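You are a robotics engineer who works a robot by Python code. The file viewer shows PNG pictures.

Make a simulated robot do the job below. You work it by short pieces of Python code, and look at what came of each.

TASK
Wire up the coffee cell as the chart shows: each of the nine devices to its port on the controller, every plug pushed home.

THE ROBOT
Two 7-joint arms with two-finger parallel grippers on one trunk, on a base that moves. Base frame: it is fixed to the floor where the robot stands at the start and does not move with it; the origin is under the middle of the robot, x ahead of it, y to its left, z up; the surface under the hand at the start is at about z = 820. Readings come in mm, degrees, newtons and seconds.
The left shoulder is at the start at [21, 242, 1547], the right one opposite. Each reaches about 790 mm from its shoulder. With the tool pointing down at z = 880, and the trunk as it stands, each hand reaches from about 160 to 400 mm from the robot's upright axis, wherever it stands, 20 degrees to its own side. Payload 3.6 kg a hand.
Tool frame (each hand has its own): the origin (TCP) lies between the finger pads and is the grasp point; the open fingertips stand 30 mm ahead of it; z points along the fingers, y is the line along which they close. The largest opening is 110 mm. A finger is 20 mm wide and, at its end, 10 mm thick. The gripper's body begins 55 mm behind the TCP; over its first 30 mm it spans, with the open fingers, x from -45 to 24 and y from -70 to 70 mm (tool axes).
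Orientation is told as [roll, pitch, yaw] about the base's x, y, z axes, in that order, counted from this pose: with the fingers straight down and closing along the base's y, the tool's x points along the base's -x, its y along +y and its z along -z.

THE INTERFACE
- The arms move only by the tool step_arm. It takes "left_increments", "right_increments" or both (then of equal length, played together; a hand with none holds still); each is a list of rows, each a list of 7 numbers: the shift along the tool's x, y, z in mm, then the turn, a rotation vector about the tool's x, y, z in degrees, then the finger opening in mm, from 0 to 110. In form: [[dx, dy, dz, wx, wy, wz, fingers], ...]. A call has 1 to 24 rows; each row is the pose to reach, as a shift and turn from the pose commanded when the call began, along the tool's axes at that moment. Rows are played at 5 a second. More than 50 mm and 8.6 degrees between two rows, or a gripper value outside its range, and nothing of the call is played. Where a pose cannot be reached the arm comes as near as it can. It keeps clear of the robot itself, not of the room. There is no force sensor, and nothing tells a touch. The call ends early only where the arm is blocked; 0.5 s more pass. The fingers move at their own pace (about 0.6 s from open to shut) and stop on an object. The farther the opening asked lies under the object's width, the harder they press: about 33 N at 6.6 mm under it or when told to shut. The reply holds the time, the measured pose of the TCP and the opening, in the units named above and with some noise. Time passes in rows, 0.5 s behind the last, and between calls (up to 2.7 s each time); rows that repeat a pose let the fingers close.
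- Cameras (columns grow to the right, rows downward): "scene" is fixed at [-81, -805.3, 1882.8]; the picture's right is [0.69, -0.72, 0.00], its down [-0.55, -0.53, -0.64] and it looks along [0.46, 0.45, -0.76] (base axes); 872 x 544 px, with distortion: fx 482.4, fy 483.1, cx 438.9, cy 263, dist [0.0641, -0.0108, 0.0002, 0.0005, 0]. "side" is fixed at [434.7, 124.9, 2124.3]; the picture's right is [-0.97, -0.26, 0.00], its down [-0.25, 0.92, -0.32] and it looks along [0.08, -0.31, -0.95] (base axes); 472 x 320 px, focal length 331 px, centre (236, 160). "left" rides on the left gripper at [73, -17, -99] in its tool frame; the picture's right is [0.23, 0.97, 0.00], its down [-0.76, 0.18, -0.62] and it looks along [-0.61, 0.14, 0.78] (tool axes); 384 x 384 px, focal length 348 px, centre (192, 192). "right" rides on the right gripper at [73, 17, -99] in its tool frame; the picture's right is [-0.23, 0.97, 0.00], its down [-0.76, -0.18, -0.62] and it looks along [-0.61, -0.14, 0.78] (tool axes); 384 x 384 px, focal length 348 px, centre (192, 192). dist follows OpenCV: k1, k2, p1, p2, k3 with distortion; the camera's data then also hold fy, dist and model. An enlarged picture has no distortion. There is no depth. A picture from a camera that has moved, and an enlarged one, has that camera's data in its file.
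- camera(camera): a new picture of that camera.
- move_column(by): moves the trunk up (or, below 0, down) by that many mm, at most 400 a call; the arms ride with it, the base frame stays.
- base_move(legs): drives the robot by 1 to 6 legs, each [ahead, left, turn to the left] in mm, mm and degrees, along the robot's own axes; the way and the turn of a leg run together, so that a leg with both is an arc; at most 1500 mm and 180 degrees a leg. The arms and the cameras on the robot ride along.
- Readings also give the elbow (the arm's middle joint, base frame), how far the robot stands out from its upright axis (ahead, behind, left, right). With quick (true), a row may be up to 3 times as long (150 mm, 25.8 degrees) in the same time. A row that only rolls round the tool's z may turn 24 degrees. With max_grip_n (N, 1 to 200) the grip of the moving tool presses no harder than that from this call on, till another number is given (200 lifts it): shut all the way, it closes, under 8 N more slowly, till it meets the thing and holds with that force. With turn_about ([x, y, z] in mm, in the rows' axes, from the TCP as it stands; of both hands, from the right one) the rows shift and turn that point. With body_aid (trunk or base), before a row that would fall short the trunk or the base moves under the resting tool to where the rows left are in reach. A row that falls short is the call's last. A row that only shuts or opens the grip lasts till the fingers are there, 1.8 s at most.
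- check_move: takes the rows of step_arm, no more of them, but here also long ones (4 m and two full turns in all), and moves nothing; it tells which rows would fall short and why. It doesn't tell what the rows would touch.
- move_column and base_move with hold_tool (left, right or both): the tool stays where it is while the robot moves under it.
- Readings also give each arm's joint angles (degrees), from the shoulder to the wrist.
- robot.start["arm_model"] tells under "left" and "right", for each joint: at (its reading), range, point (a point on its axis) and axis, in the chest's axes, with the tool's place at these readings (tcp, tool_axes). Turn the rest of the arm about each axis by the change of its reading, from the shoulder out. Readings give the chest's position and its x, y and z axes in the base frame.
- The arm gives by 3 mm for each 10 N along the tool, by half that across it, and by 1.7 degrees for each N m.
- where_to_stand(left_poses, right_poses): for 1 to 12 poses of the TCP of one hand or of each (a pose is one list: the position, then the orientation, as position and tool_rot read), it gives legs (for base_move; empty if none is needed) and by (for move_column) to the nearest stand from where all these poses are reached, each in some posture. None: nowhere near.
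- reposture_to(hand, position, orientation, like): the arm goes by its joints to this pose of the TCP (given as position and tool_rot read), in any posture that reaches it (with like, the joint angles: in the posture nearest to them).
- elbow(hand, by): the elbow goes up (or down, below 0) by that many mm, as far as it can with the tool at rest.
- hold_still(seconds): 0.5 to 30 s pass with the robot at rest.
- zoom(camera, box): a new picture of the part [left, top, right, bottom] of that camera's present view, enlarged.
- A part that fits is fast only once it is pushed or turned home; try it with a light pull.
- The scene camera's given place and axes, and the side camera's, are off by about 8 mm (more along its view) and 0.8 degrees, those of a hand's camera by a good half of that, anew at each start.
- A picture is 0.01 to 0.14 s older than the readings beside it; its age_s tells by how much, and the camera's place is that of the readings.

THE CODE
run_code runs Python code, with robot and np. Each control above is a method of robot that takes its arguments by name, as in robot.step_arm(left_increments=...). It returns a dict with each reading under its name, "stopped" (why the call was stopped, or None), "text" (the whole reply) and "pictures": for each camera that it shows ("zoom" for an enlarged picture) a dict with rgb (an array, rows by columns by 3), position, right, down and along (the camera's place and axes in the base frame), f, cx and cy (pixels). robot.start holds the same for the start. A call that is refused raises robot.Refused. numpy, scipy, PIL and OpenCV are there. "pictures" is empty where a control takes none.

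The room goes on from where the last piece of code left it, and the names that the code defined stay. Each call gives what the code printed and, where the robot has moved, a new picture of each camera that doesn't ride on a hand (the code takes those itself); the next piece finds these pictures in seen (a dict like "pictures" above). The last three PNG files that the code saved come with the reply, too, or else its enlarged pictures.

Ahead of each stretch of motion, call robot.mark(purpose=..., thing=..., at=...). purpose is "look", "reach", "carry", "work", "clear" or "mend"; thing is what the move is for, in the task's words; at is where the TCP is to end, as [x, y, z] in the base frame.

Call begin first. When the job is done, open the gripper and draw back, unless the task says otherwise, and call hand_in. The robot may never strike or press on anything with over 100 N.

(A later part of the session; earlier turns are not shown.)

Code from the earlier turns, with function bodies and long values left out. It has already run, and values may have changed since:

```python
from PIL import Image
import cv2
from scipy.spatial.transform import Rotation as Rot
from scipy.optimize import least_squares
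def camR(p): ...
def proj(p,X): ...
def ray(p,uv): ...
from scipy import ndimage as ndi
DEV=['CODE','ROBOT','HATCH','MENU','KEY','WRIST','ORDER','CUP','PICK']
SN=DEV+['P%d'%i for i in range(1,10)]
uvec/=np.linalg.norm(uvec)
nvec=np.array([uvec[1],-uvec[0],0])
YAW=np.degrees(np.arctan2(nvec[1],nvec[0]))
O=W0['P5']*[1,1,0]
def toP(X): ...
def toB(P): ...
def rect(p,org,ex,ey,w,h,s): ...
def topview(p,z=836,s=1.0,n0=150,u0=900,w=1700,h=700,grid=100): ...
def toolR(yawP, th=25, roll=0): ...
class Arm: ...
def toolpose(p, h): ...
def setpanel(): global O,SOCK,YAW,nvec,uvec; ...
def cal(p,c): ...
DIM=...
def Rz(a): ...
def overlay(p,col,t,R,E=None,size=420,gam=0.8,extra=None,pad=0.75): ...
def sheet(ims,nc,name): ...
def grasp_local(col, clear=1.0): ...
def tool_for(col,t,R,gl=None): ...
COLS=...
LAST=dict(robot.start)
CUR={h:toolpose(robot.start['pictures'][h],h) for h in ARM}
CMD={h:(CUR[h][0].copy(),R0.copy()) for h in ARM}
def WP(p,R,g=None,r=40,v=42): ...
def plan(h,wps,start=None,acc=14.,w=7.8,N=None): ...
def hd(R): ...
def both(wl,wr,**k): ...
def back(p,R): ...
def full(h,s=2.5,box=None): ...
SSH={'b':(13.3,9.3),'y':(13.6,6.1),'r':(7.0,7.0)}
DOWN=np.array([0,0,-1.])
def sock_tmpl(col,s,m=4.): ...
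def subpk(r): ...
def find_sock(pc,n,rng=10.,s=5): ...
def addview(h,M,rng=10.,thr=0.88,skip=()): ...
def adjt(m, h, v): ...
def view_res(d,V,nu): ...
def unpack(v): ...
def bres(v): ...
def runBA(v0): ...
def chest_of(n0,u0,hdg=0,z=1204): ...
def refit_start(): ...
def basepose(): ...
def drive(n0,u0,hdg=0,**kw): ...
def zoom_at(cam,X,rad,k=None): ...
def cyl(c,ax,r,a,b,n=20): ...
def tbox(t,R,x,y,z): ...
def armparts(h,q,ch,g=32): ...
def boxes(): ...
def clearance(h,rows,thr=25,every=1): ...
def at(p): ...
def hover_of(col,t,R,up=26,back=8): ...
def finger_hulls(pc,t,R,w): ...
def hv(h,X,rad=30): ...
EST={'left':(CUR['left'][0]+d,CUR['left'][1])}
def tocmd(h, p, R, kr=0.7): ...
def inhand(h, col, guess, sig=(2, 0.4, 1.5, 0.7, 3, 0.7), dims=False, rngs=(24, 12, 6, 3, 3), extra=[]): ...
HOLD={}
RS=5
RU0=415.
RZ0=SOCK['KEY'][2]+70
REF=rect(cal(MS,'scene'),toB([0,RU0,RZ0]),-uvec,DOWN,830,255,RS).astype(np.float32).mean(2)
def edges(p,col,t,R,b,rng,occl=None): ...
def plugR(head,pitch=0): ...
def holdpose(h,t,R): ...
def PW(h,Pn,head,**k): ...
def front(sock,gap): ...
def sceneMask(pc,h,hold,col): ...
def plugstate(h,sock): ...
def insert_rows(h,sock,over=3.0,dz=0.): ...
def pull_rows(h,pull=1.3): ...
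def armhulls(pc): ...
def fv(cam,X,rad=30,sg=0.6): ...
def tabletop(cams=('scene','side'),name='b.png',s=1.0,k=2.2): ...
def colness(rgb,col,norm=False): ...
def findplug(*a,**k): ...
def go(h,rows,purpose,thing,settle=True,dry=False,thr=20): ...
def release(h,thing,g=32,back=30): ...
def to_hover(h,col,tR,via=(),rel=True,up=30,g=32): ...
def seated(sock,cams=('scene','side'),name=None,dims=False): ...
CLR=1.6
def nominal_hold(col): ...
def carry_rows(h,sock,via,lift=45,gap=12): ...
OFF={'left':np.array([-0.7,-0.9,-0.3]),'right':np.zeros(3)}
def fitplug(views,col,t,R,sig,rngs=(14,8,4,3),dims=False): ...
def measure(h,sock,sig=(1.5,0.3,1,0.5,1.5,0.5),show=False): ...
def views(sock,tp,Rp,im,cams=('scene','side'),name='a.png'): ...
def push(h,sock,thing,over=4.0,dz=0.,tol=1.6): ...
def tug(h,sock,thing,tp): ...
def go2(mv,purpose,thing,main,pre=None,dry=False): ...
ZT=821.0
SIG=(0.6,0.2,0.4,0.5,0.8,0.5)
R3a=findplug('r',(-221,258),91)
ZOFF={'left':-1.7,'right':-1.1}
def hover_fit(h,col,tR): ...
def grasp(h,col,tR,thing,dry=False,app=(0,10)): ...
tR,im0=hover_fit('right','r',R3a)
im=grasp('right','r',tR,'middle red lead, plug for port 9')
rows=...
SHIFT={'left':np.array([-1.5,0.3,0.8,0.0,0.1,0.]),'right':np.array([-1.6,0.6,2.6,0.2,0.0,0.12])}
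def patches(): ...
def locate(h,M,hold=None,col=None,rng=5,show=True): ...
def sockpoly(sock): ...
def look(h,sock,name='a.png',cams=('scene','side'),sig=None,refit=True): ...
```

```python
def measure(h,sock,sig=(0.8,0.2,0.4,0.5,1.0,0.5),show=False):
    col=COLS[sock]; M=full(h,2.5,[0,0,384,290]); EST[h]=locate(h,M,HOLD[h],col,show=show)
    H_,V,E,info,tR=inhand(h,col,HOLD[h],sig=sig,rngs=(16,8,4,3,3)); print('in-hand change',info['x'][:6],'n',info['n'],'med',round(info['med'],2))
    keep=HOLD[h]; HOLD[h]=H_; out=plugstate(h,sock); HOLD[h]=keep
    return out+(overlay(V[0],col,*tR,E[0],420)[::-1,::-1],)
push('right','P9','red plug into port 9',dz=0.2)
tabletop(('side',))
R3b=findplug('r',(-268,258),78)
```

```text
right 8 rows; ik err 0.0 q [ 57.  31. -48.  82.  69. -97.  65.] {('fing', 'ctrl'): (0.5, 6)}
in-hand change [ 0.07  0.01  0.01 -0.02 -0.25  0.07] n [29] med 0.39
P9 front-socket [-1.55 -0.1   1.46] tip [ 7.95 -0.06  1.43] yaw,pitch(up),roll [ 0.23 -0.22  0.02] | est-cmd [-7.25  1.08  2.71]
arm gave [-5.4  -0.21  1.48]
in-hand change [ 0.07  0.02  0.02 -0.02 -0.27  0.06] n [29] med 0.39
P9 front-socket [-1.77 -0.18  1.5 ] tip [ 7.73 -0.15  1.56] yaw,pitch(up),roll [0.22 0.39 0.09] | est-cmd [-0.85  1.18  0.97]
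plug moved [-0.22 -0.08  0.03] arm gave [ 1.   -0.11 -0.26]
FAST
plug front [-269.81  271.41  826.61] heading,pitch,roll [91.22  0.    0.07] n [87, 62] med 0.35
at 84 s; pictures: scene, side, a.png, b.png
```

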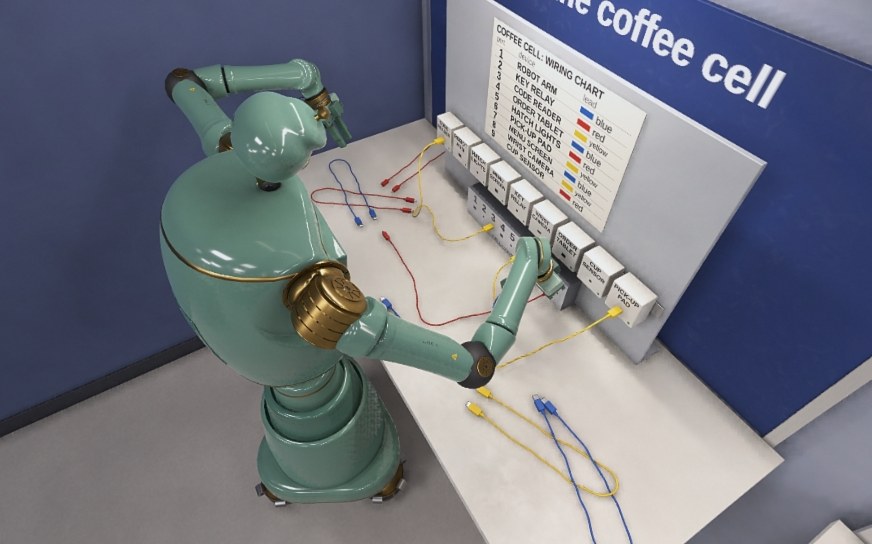

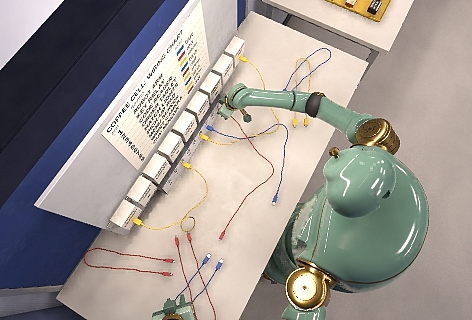

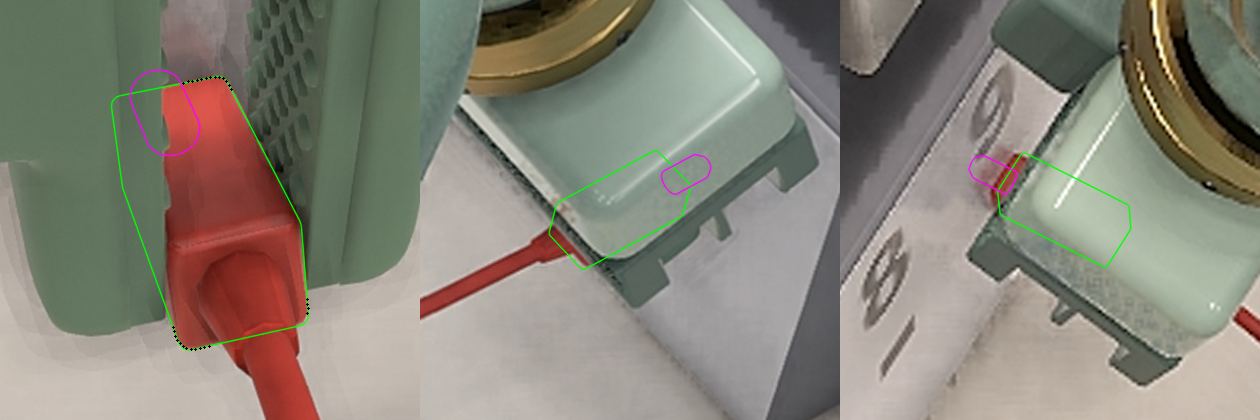

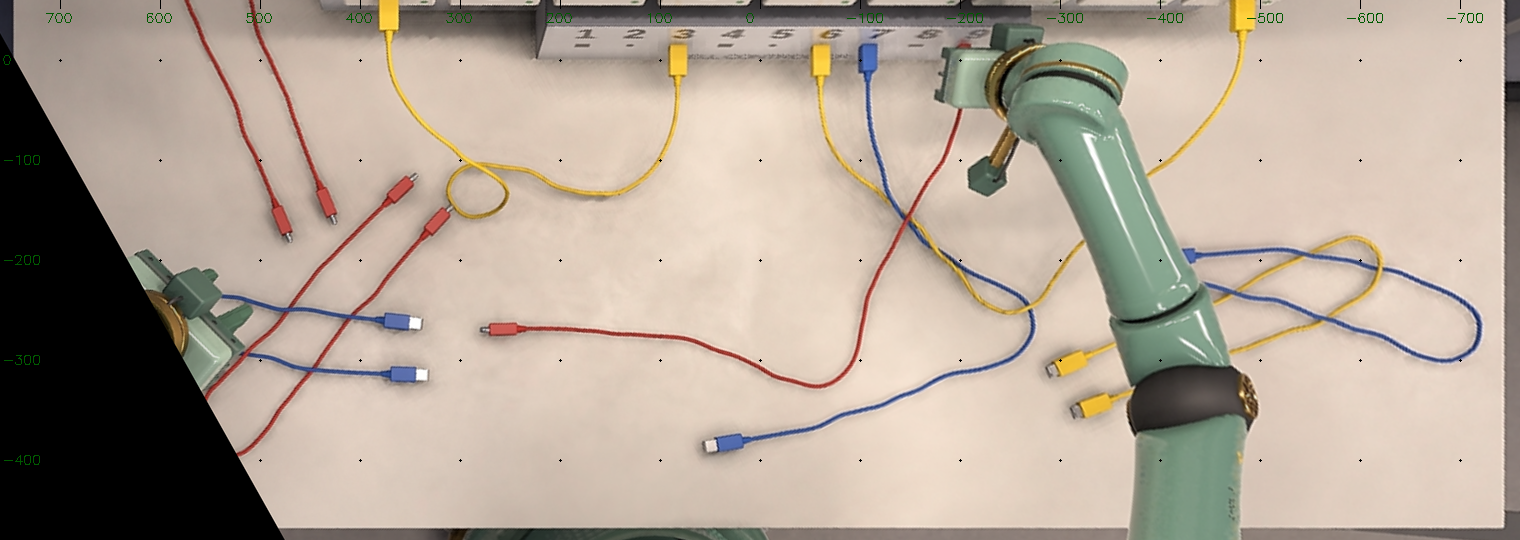

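```python
def truecam(h,V):
    t0,R0_=CUR[h]; dR=EST[h][1]@R0_.T; q=dict(V[0]); q['position']=EST[h][0]+dR@(V[0]['position']-t0); q['right'],q['down'],q['along']=camR(V[0])@dR.T; return (q,V[1],V[2])
V=hv('right',SOCK['P9']-10*nvec,26)
t,R,E,info=fitplug([truecam('right',V)],'r',SOCK['P9'].copy(),plugR(0),[0.4,0.4,0.4,0.5,0.4,0.5],rngs=(14,8,4,3,3),dims=[0.4,0.3,0.3]); print(info['x'])
DIM['r']['b']=[27.55,11.85,11.35]
rows=to_hover('right','r',R3b,via=[WP(toB([-130,-110,975]),toolR(22),r=70),WP(toB([-240,130,950]),toolR(80),r=70)],up=18,g=30)
r=go('right',rows,'reach','middle red lead, plug for the cup sensor')
ims=seated('P9')
tR,im=hover_fit('right','r',R3b); sheet(ims+[im],3,'a.png')
```

```text
[ 0.02 -0.43  0.31 -0.04 -0.07  0.22  0.27  0.12  0.24]
right 19 rows; ik err 0.0 q [ 66.  -6. -84.  84.  83. -83.  19.] {('bump', 'ORDER'): (15.2, 1), ('fing', 'ctrl'): (7.4, 0), ('fing', 'plugP9'): (-6.2, 0)}
right at [-268.8   236.43  879.21] [91.2  25.   -0.32] | cam-cmd [ 0.39  0.62 -0.01] [-0.08 -0.35 -0.15] | read-cmd [ 0.7   1.9  -1.02] w 29.5 q [  48.  -11.  -65.   85.   74. -103.   15.] elbow [-367. -106.  980.]
P9 seat offset [ 0.01  0.05  0.28 -0.39  0.77 -0.32 -0.   -0.   -0.  ] sd [0.14 0.13 0.25] n [107, 68]
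hover fit (plug frame) [ 0.9   0.25 -0.85 -0.29 -0.27  0.17] n [143] 0.27
at 89 s; pictures: scene, side, a.png
```

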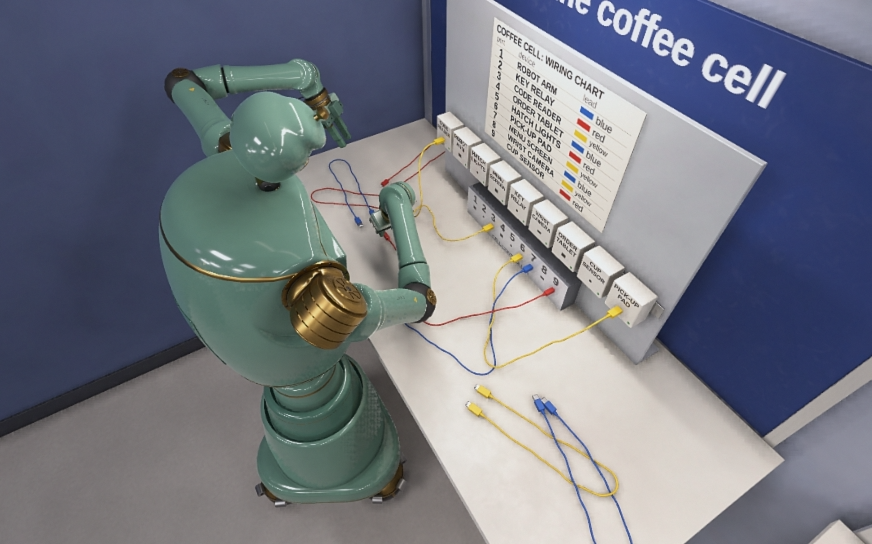

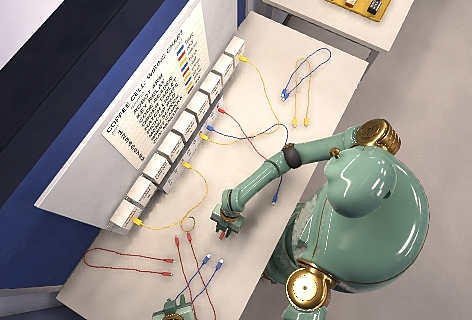

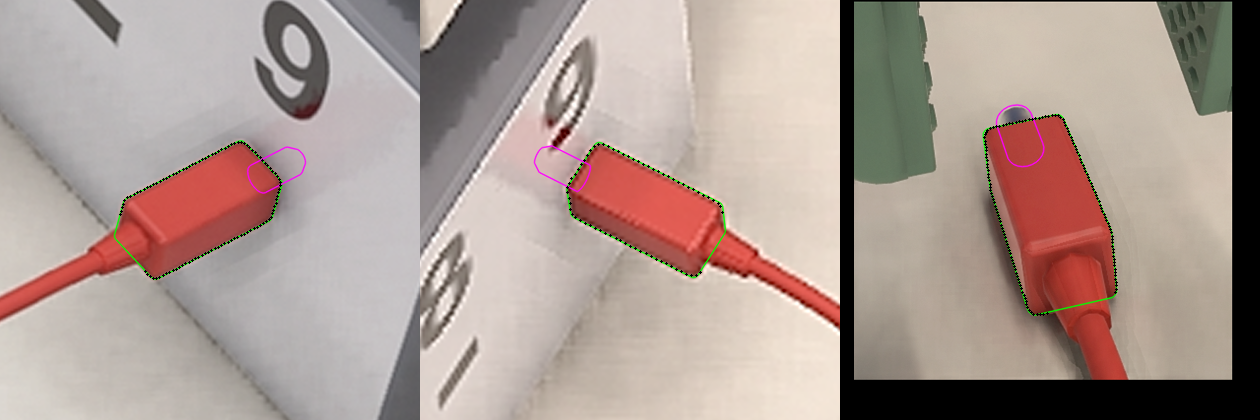

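```python
im=grasp('right','r',tR,'middle red lead, plug for the cup sensor')
OFF['right']=np.array([-1.8,1.0,1.8])
rows=carry_rows('right','CUP',[PW('right',[-150,140,1000],50,r=90),PW('right',[-80,-190,1030],5,r=70)],lift=50)
r=go('right',rows,'carry','middle red lead, plug for the cup sensor')
look('right','CUP');
```

```text
right 6 rows; ik err 0.0 q [ 60.  -8. -82.  80.  79. -83.  14.] {('fing', 'table'): (-0.5, 4)}
right at [-269.3   245.82  851.35] [91.73 24.81 -0.27] | cam-cmd [ 0.79  1.75 -0.54] [-0.29 -0.44  0.12] | read-cmd [ 1.76 -0.29 -0.39] w 10.8 q [ 47. -12. -66.  79.  70. -97.  10.] elbow [-375. -101.  978.]
hold vs nominal [-0.69 -0.04  0.82 -0.26 -0.44  0.51] n [29] 0.49
right 22 rows; ik err 0.0 q [ 86.  55. -73.  93.  96. -93.  66.] {('fing', 'table'): (7.1, 0)}
right at [ -50.08 -276.36 1030.68] [-0.96 24.89  0.56] | cam-cmd [-3.51  0.76  0.62] [ 0.15 -0.38 -0.22] | read-cmd [-2.99 -0.62  0.94] w 10.8 q [  58.   39.  -28.   94.   90. -124.   69.] elbow [-362. -376. 1062.]
locate [('ORDER', 1.0), ('ORDERled', 0.99), ('ORDERt2', 0.99), ('PICKt1', 0.98), ('PICKt2', 0.99), ('P9d', 0.98)] shift(n,u,z) [-0.38  0.01  1.97] [0.21 0.03 0.09] sd [0.12 0.15 0.09] res 1.6
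in-hand change [-0.    0.08  0.05 -0.18 -0.8   0.16] n [30] med 0.46
CUP front-socket [-23.56  -0.9    0.97] tip [-14.06  -0.9    1.14] yaw,pitch(up),roll [0.02 1.05 0.26] | est-cmd [-3.97 -0.12  2.6 ]
at 95 s; pictures: scene, side, a.png
```

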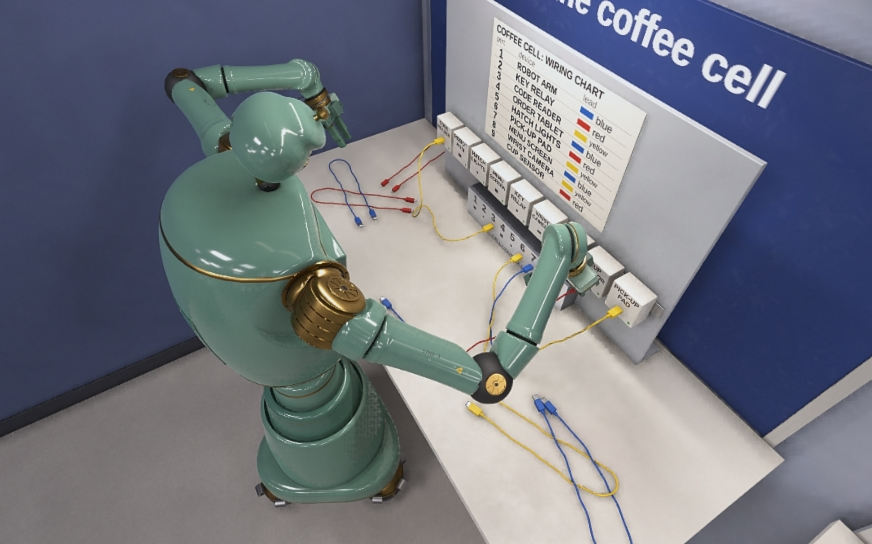

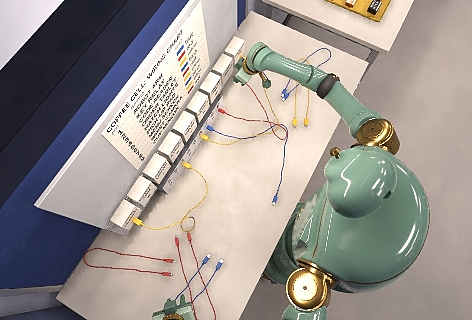

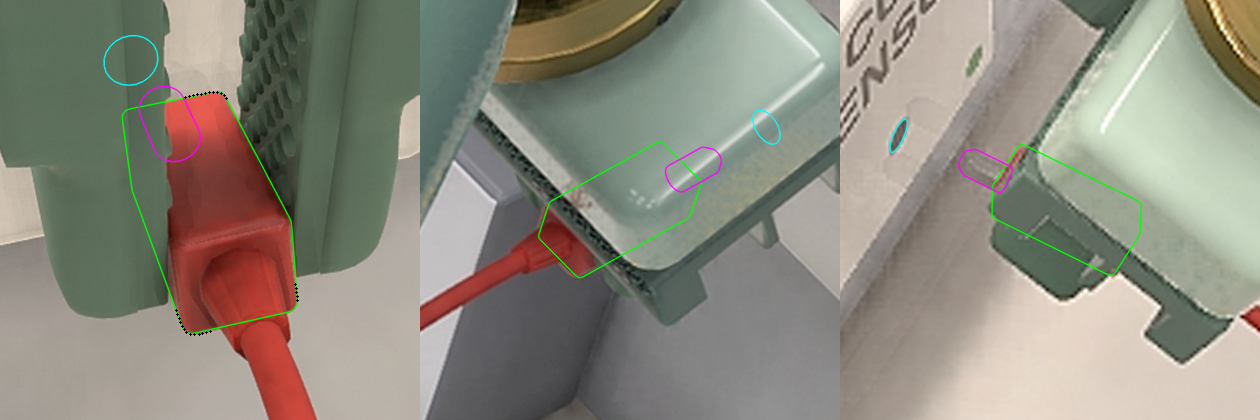

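```python
DIM['r']['b']=[27.85,11.85,11.5]
HOLD['right']=nominal_hold('r'); look('right','CUP',sig=(1.0,0.2,0.6,0.5,0.5,0.5));
```

```text
locate [('ORDER', 1.0), ('ORDERled', 0.99), ('ORDERt2', 0.99), ('PICKt1', 0.98), ('PICKt2', 0.99), ('P9d', 0.98)] shift(n,u,z) [-0.38  0.01  1.98] [0.21 0.03 0.08] sd [0.12 0.15 0.09] res 1.6
in-hand change [-0.27 -0.04  0.45 -0.23 -0.25  0.52] n [30] med 0.39
CUP front-socket [-23.13  -0.98   0.61] tip [-13.63  -1.     0.62] yaw,pitch(up),roll [-0.12  0.07  0.47] | est-cmd [-3.97 -0.12  2.6 ]
at 95 s; pictures: a.png
```

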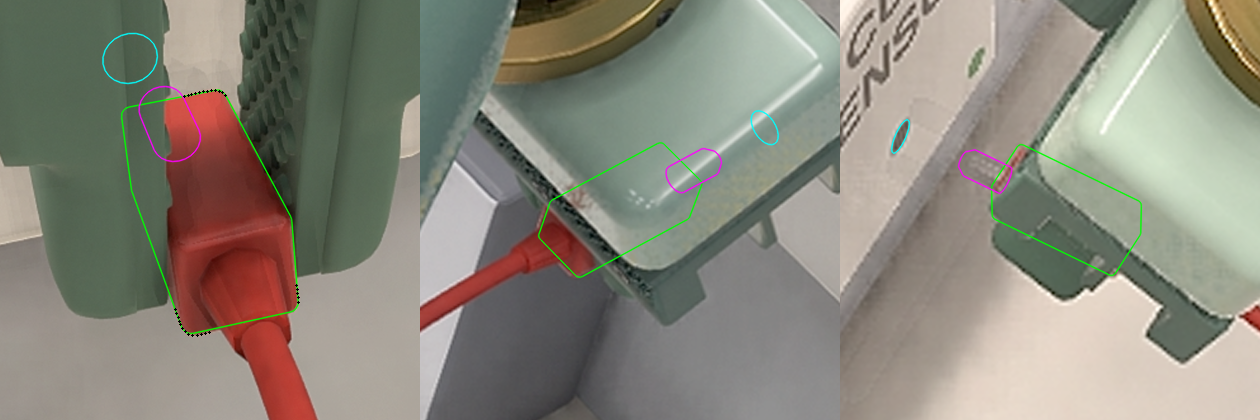

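```python
push('right','CUP','red plug into the cup sensor',dz=0.2)
tabletop()
```

```text
right 8 rows; ik err 0.0 q [  72.   44.  -49.   85.   91. -107.   63.] {('fing', 'CUP'): (-2.0, 7)}
in-hand change [ 0.08  0.01  0.19 -0.12 -1.11  0.03] n [29] med 0.37
CUP front-socket [ 0.87 -0.09 -0.3 ] tip [10.37 -0.1  -0.18] yaw,pitch(up),roll [-0.02  0.74 -0.36] | est-cmd [-7.01 -0.09  2.09]
arm gave [-3.04  0.03 -0.51]
in-hand change [ 0.06  0.01  0.19 -0.11 -1.11  0.03] n [29] med 0.42
CUP front-socket [ 1.1  -0.1  -0.28] tip [10.6 -0.1 -0.1] yaw,pitch(up),roll [-0.02  1.09 -0.44] | est-cmd [-2.38 -0.09  2.44]
plug moved [ 0.23 -0.01  0.02] arm gave [ 1.58  0.03 -0.16]
FAST
at 98 s; pictures: scene, side, a.png, b.png
```

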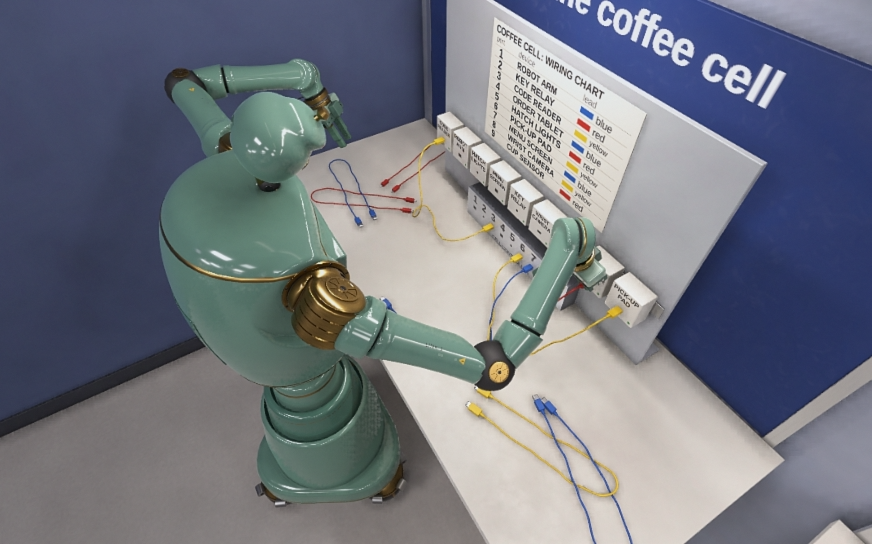

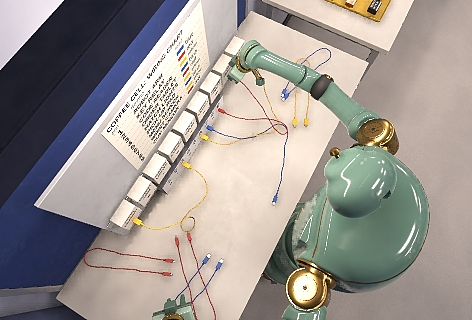

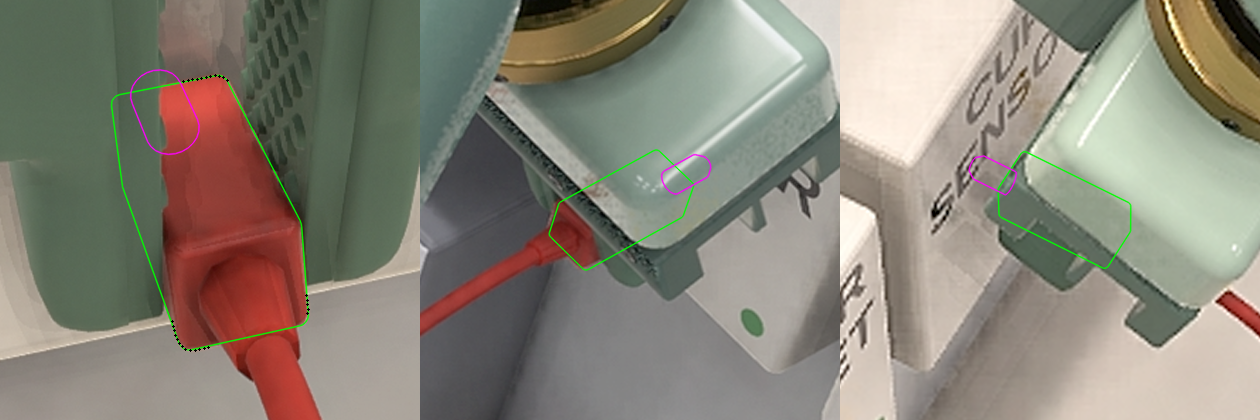

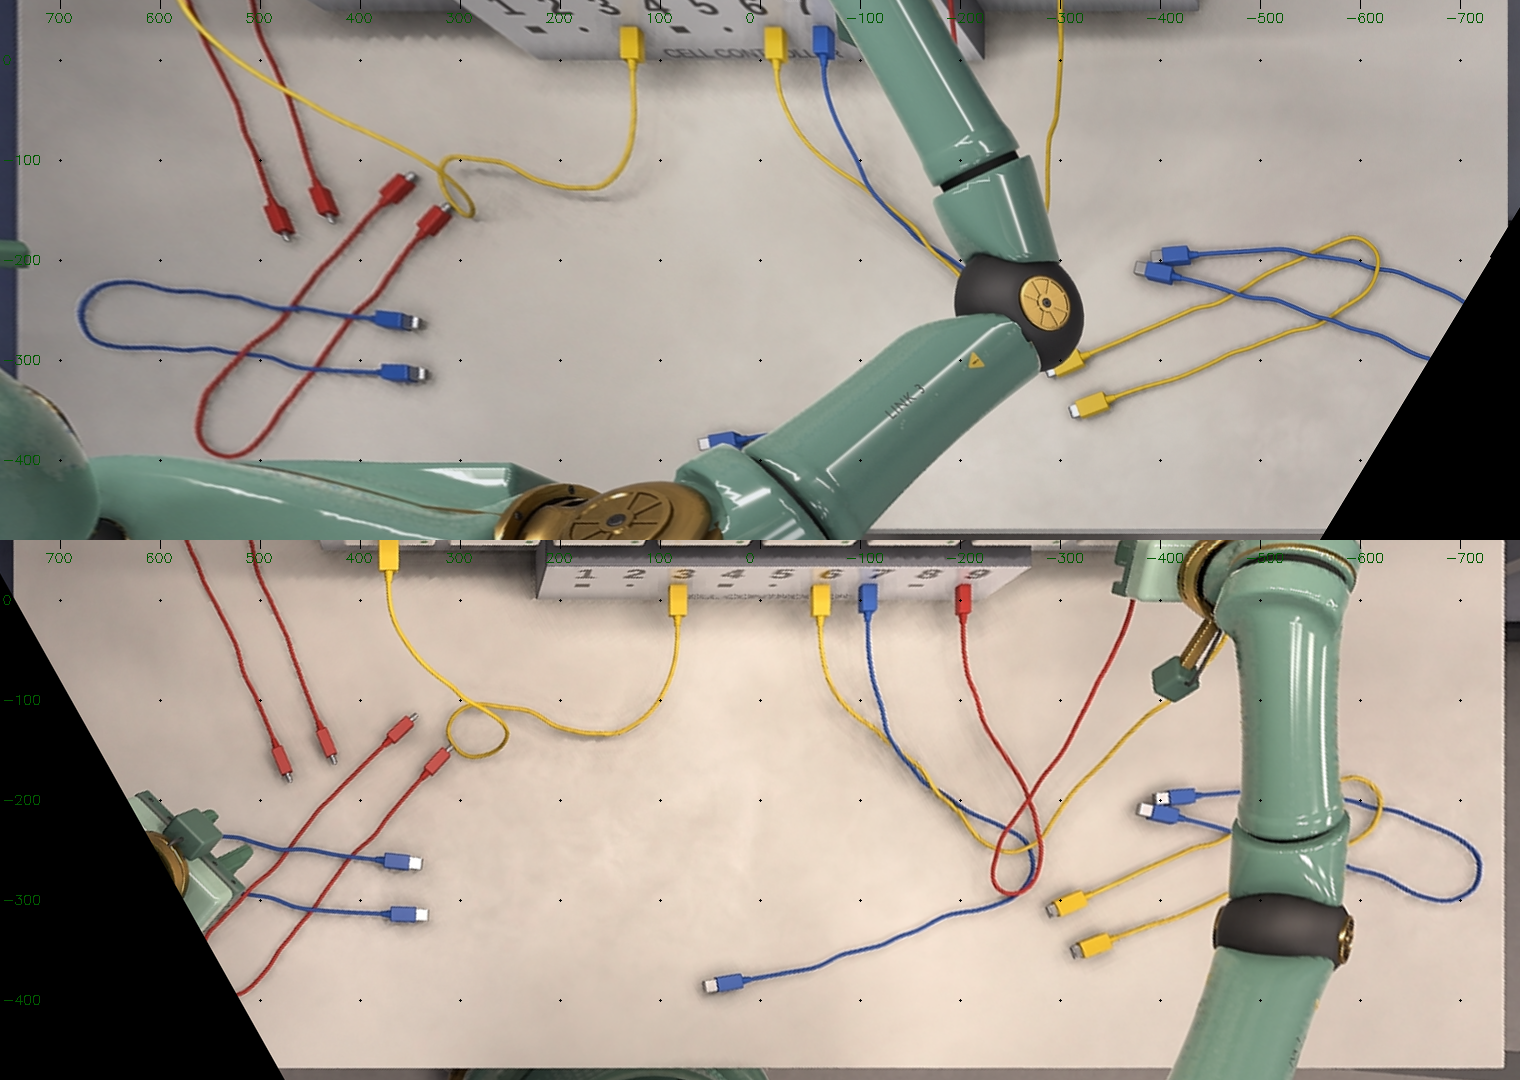

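```python
Y3a=findplug('y',(-303,-309),113,cams=('side',))
rows=to_hover('right','y',Y3a,via=[WP(toB([-170,-300,1060]),toolR(35),r=70),WP(toB([-285,-335,975]),toolR(100),r=50)],up=25)
r=go('right',rows,'reach','third yellow lead, plug for port 8')
ims=seated('CUP')
tR,im=hover_fit('right','y',Y3a); sheet(ims+[im],3,'a.png')
```

```text
plug front [-309.67 -295.15  825.85] heading,pitch,roll [113.58   0.01   0.  ] n [60] med 0.11
right 21 rows; ik err 0.0 q [ 27.  79. -40. 107. 126. -90. -69.] {('fing', 'CUP'): (2.4, 0), ('fing', 'plugCUP'): (-6.0, 1)}
right at [-299.06 -327.97  878.14] [113.66  25.12  -0.31] | cam-cmd [-3.66  1.29 -1.14] [ 0.16 -0.26 -0.05] | read-cmd [-1.83  0.89 -1.38] w 31.9 q [   5.   50.    6.  108.  129. -137.  -45.] elbow [-552. -432. 1002.]
CUP seat offset [ 0.03  0.04 -0.14 -1.12 -0.33 -0.44 -0.   -0.    0.  ] sd [0.12 0.11 0.2 ] n [124, 75]
hover fit (plug frame) [-0.15  1.83  0.08  0.02 -0.23 -0.02] n [159] 0.27
at 102 s; pictures: scene, side, a.png
```

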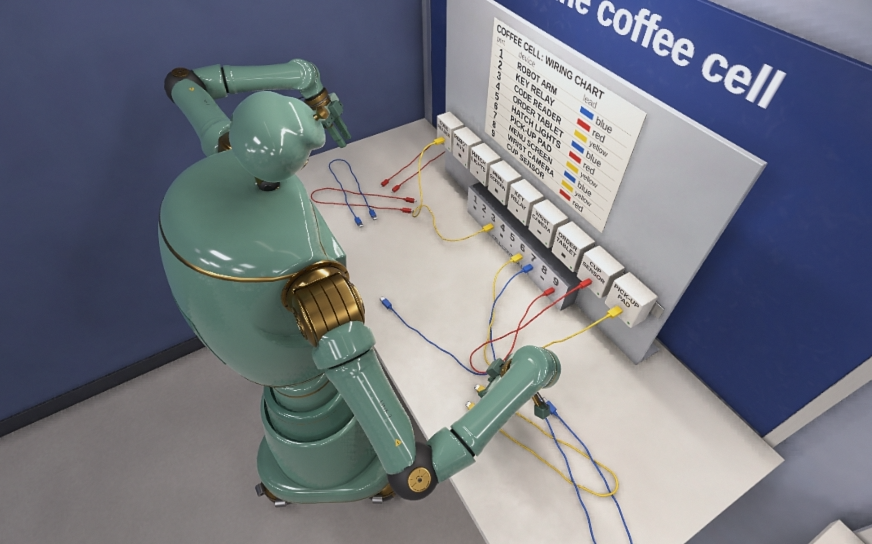

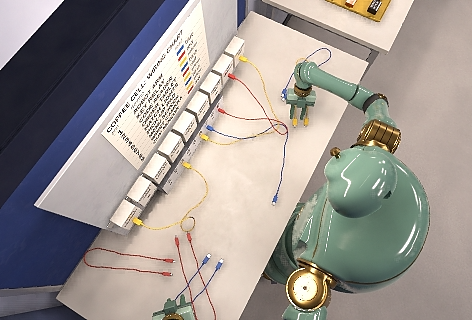

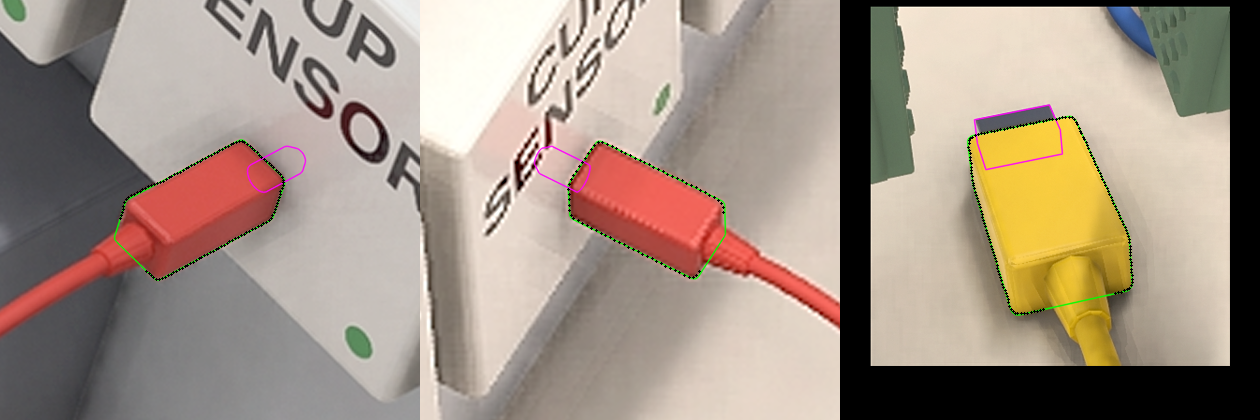

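```python
im=grasp('right','y',tR,'third yellow lead, plug for port 8')
rows=plan('right',[WP(CMD['right'][0]+[0,0,50],CMD['right'][1],r=35,v=25),PW('right',[-310,-170,890],92,r=60,v=30),PW('right',[-235,-125,895],45,v=30)])
r=go('right',rows,'carry','third yellow lead, plug for port 8',settle=False)
def region(n0,u0,w,h,s=2.0,cams=('scene','side'),name='b.png',z=None):
    out=[]; X=toB([n0-h/2,u0-w/2,ZT+3])
    for cam in cams:
        z_=zoom_at(cam,X,max(w,h)*0.5); out.append(topview(cal(z_,cam),ZT+3,s,n0=n0,u0=u0,w=w,h=h,grid=50))
    Image.fromarray(np.hstack(out)).save(name)
region(-60,-200,520,400,1.6)
```

```text
right 6 rows; ik err 0.0 q [   9.   65.  -15.  105.  121. -105.  -62.] {('fing', 'table'): (1.6, 3)}
right at [-298.36 -320.52  852.05] [113.51  24.96  -0.33] | cam-cmd [-1.71  2.16 -1.95] [ 0.12 -0.49 -0.21] | read-cmd [-0.41  1.72 -1.4 ] w 16.0 q [   5.   45.    6.  106.  124. -138.  -46.] elbow [-554. -413.  982.]
hold vs nominal [-0.58  0.01  0.96 -0.18 -0.66 -0.04] n [57] 0.48
right 16 rows; ik err 0.0 q [ 35.  56. -43. 135.  84. -96.  46.] {('fing', 'table'): (9.6, 0)}
right at [-255.06 -143.5   921.78] [44.81 24.58  0.21] | cam-cmd [-0.61  1.05 -0.6 ] [ 0.13 -0.2  -0.14] | read-cmd [-0.8  -0.31 -0.38] w 0.0 q [  18.   36.  -19.  136.   89. -123.   44.] elbow [-498. -370.  952.]
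at 107 s; pictures: scene, side, b.png
```

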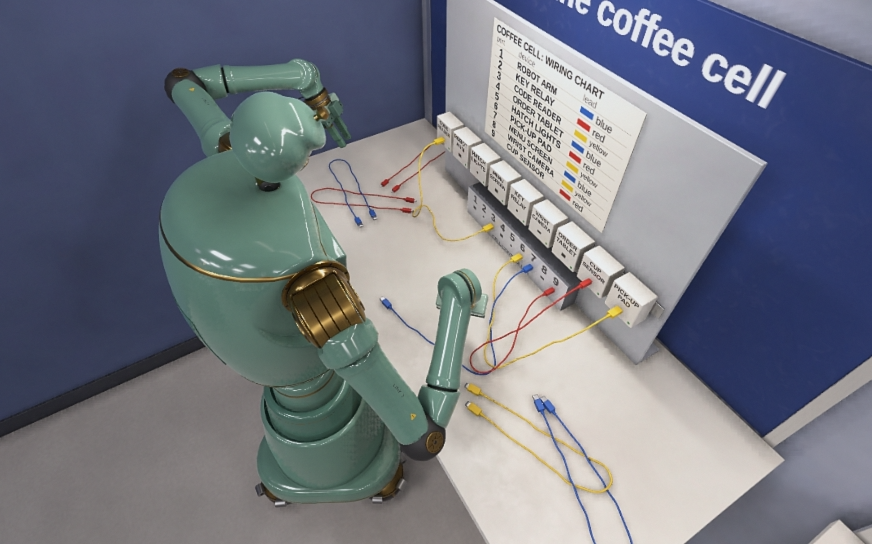

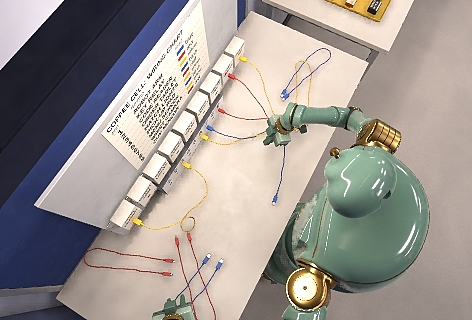

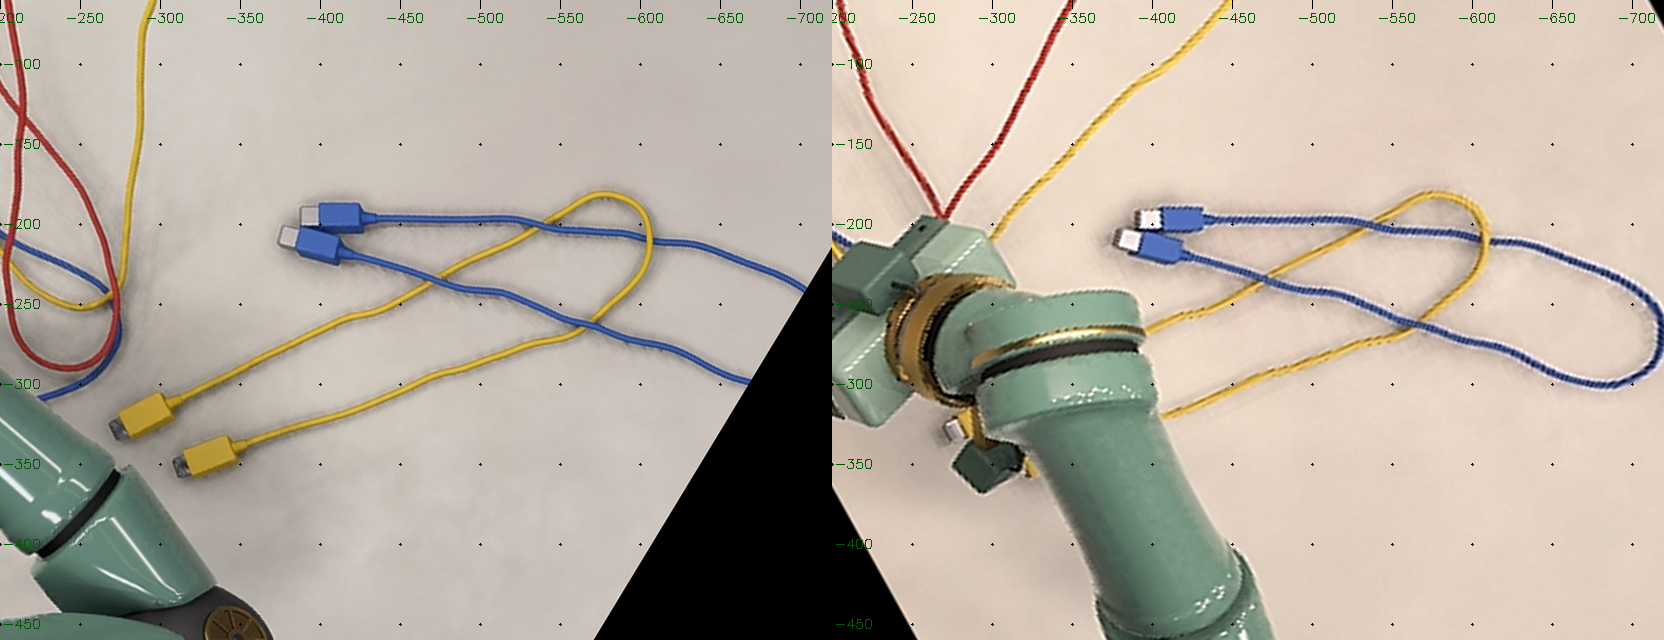

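```python
Y3a=findplug('y',(-321,-291),115,cams=('scene',))
rows=to_hover('right','y',Y3a,rel=False,via=[WP(toB([-300,-270,935]),toolR(95),g=30,r=50)],up=18,g=30)
r=go('right',rows,'mend','third yellow lead, plug for port 8')
tR,im=hover_fit('right','y',Y3a); M=full('right',2,[0,0,384,300])
Image.fromarray(np.hstack([cv2.resize(im,(600,600)),M['rgb'][::-1,::-1]])).save('a.png')
```

```text
plug front [-327.15 -279.24  825.89] heading,pitch,roll [116.93  -0.03   0.01] n [145] med 0.25
right 14 rows; ik err 0.0 q [ 10.  74. -20. 112. 124. -99. -64.] {}
right at [-312.71 -309.64  877.19] [117.2   24.99  -0.65] | cam-cmd [-1.42  2.26 -2.14] [ 0.15 -0.58  0.  ] | read-cmd [-1.02  1.42 -1.03] w 30.3 q [   3.   50.    5.  113.  129. -137.  -44.] elbow [-559. -431. 1000.]
hover fit (plug frame) [-0.74  0.96 -1.76 -0.12  0.   -0.05] n [159] 0.35
at 110 s; pictures: scene, side, a.png
```

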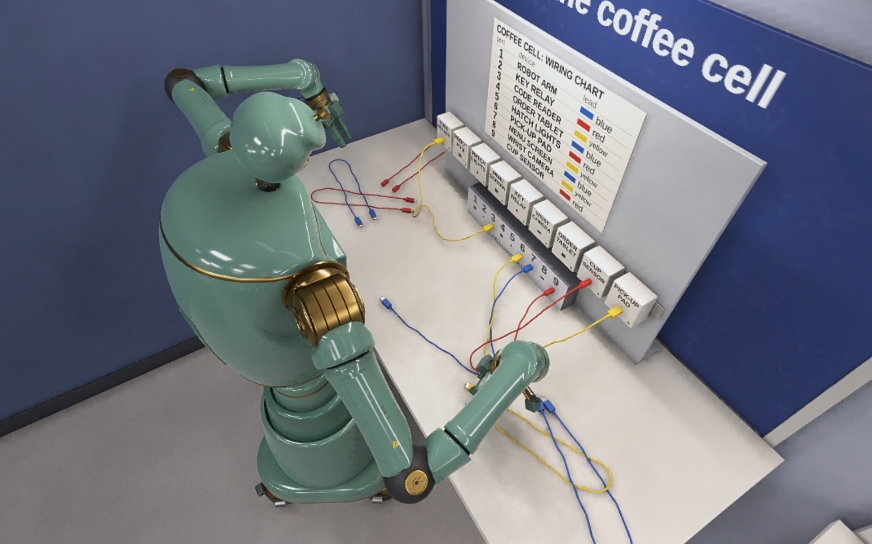

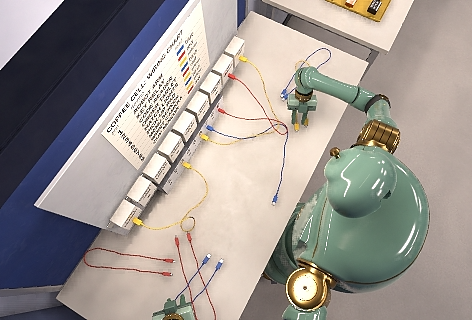

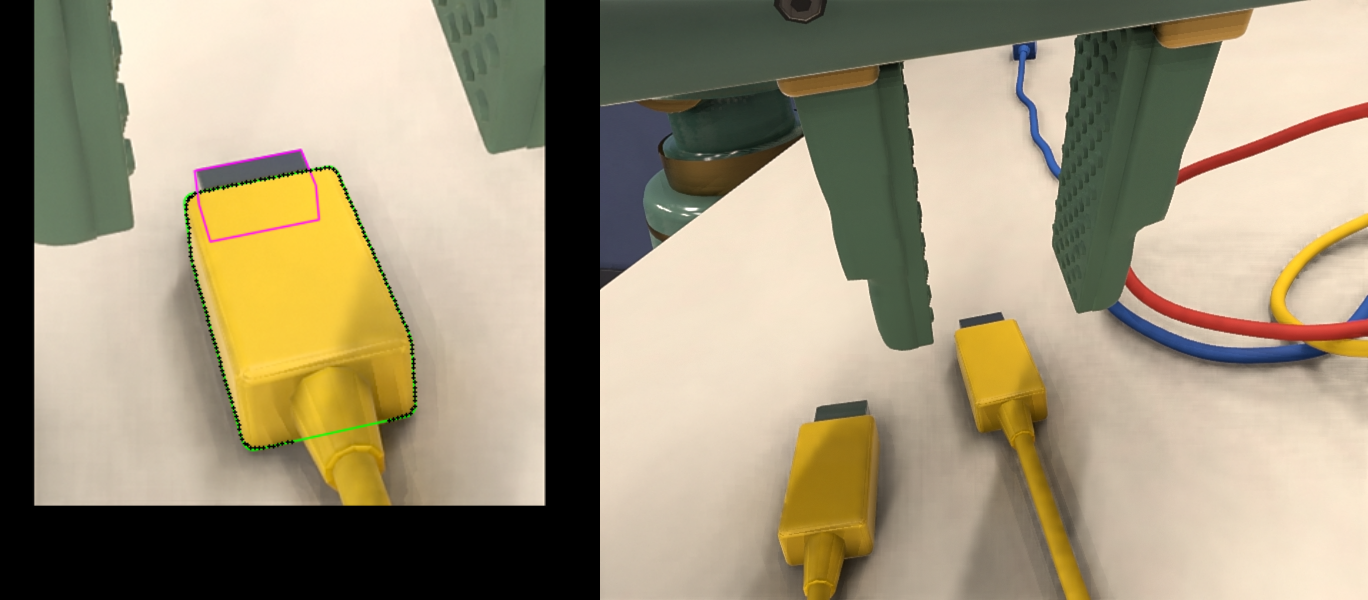

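```python
_go=go
def go(h,rows,purpose,thing,**k): return _go(h,rows,'mend' if MEND[0] else purpose,thing,**k)
MEND=[True]
im=grasp('right','y',tR,'third yellow lead, plug for port 8'); MEND[0]=False
rows=plan('right',[WP(CMD['right'][0]+[0,0,40],CMD['right'][1],r=25,v=20),PW('right',[-328,-235,878],106,v=22)])
r=go('right',rows,'carry','third yellow lead, plug for port 8',settle=False)
if LAST['right_width']>10:
    H_,V,E,info,tR2=inhand('right','y',HOLD['right'],sig=(2,0.3,2,1,4,1)); print(info['x'][:6]); sheet([im,overlay(V[0],'y',*tR2,E[0],420)[::-1,::-1]],2,'a.png')
region(-60,-200,520,400,1.4)
```

```text
right 6 rows; ik err 0.0 q [   6.   66.  -15.  110.  120. -104.  -62.] {('fing', 'table'): (0.7, 3)}
right at [-313.93 -305.71  850.79] [116.84  25.16   0.15] | cam-cmd [-0.5   1.77 -2.4 ] [ 0.23 -0.24  0.03] | read-cmd [ 0.1   1.53 -1.99] w 15.9 q [   3.   45.    4.  110.  125. -138.  -46.] elbow [-560. -416.  981.]
hold vs nominal [ 0.51 -0.01  1.7   0.01 -0.95 -0.2 ] n [53] 0.52
right 6 rows; ik err 0.0 q [  5.  71. -12. 124. 119. -98. -43.] {('fing', 'table'): (7.6, 0)}
right at [-321.99 -260.71  903.79] [106.04  24.25  -0.28] | cam-cmd [-1.45  1.84 -1.01] [ 0.21 -0.25 -0.28] | read-cmd [ 0.19  0.9  -2.  ] w 15.9 q [   2.   50.    4.  124.  125. -129.  -28.] elbow [-564. -430. 1004.]
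[ 0.44  0.01 -0.17  0.39 -0.63  0.3 ]
at 114 s; pictures: scene, side, a.png, b.png
```

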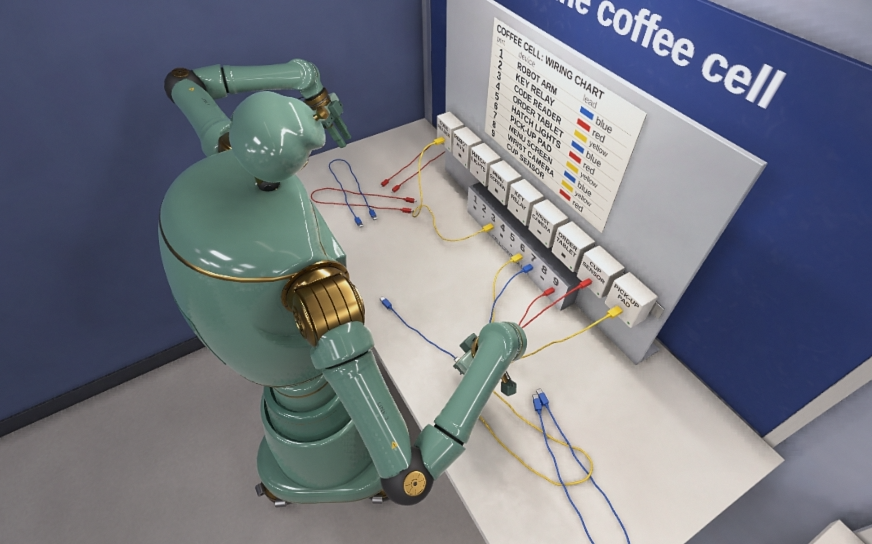

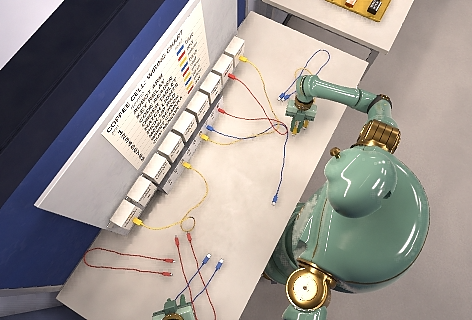

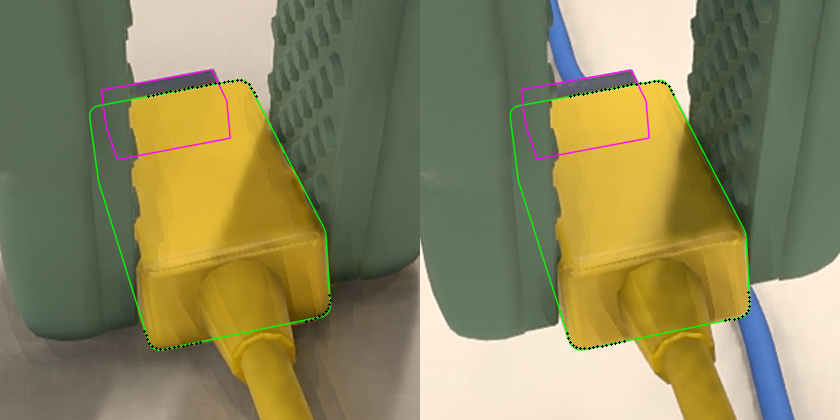

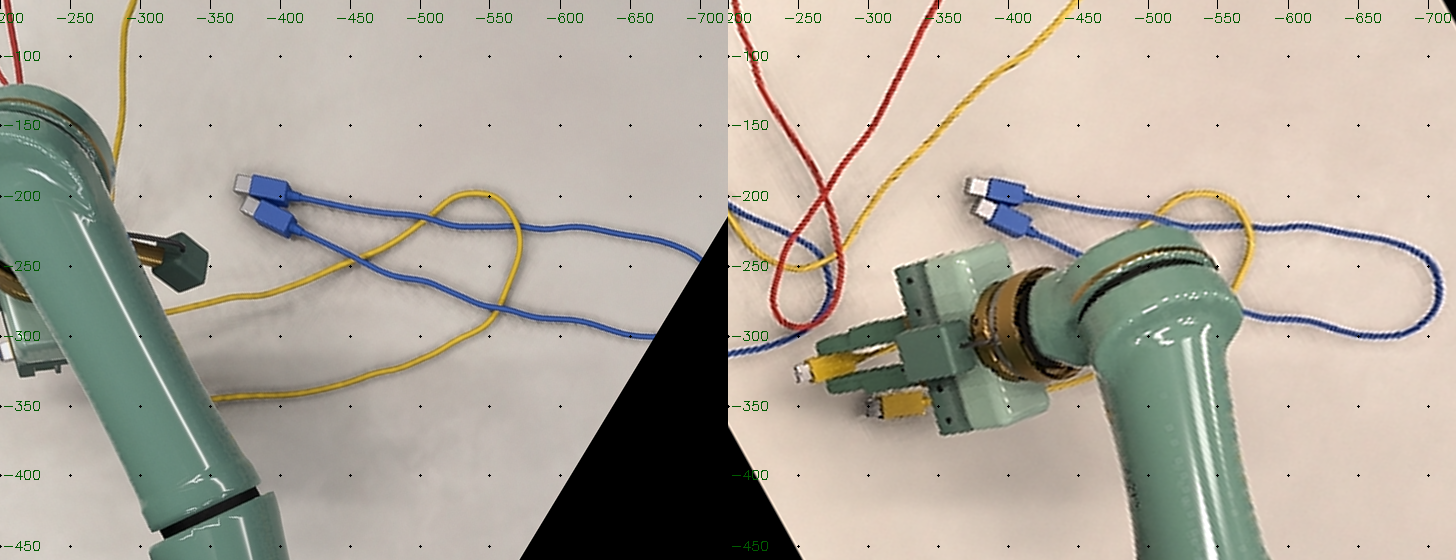

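```python
HOLD['right']=H_
rows=plan('right',[PW('right',[-335,-110,900],85,v=26)])
r=go('right',rows,'carry','third yellow lead, plug for port 8',settle=False)
region(-60,-150,520,400,1.5)
```

```text
right 7 rows; ik err 6.4 q [  22.   59.  -32.  142.  100. -100.    8.] {}
right at [-339.37 -137.27  926.43] [84.99 23.57 -0.99] | cam-cmd [-1.36  1.37 -0.86] [-0.03 -0.54 -0.31] | read-cmd [-1.82  0.24 -0.49] w 15.8 q [  11.   43.  -16.  143.  107. -124.   14.] elbow [-530. -400.  968.]
at 115 s; pictures: scene, side, b.png
```

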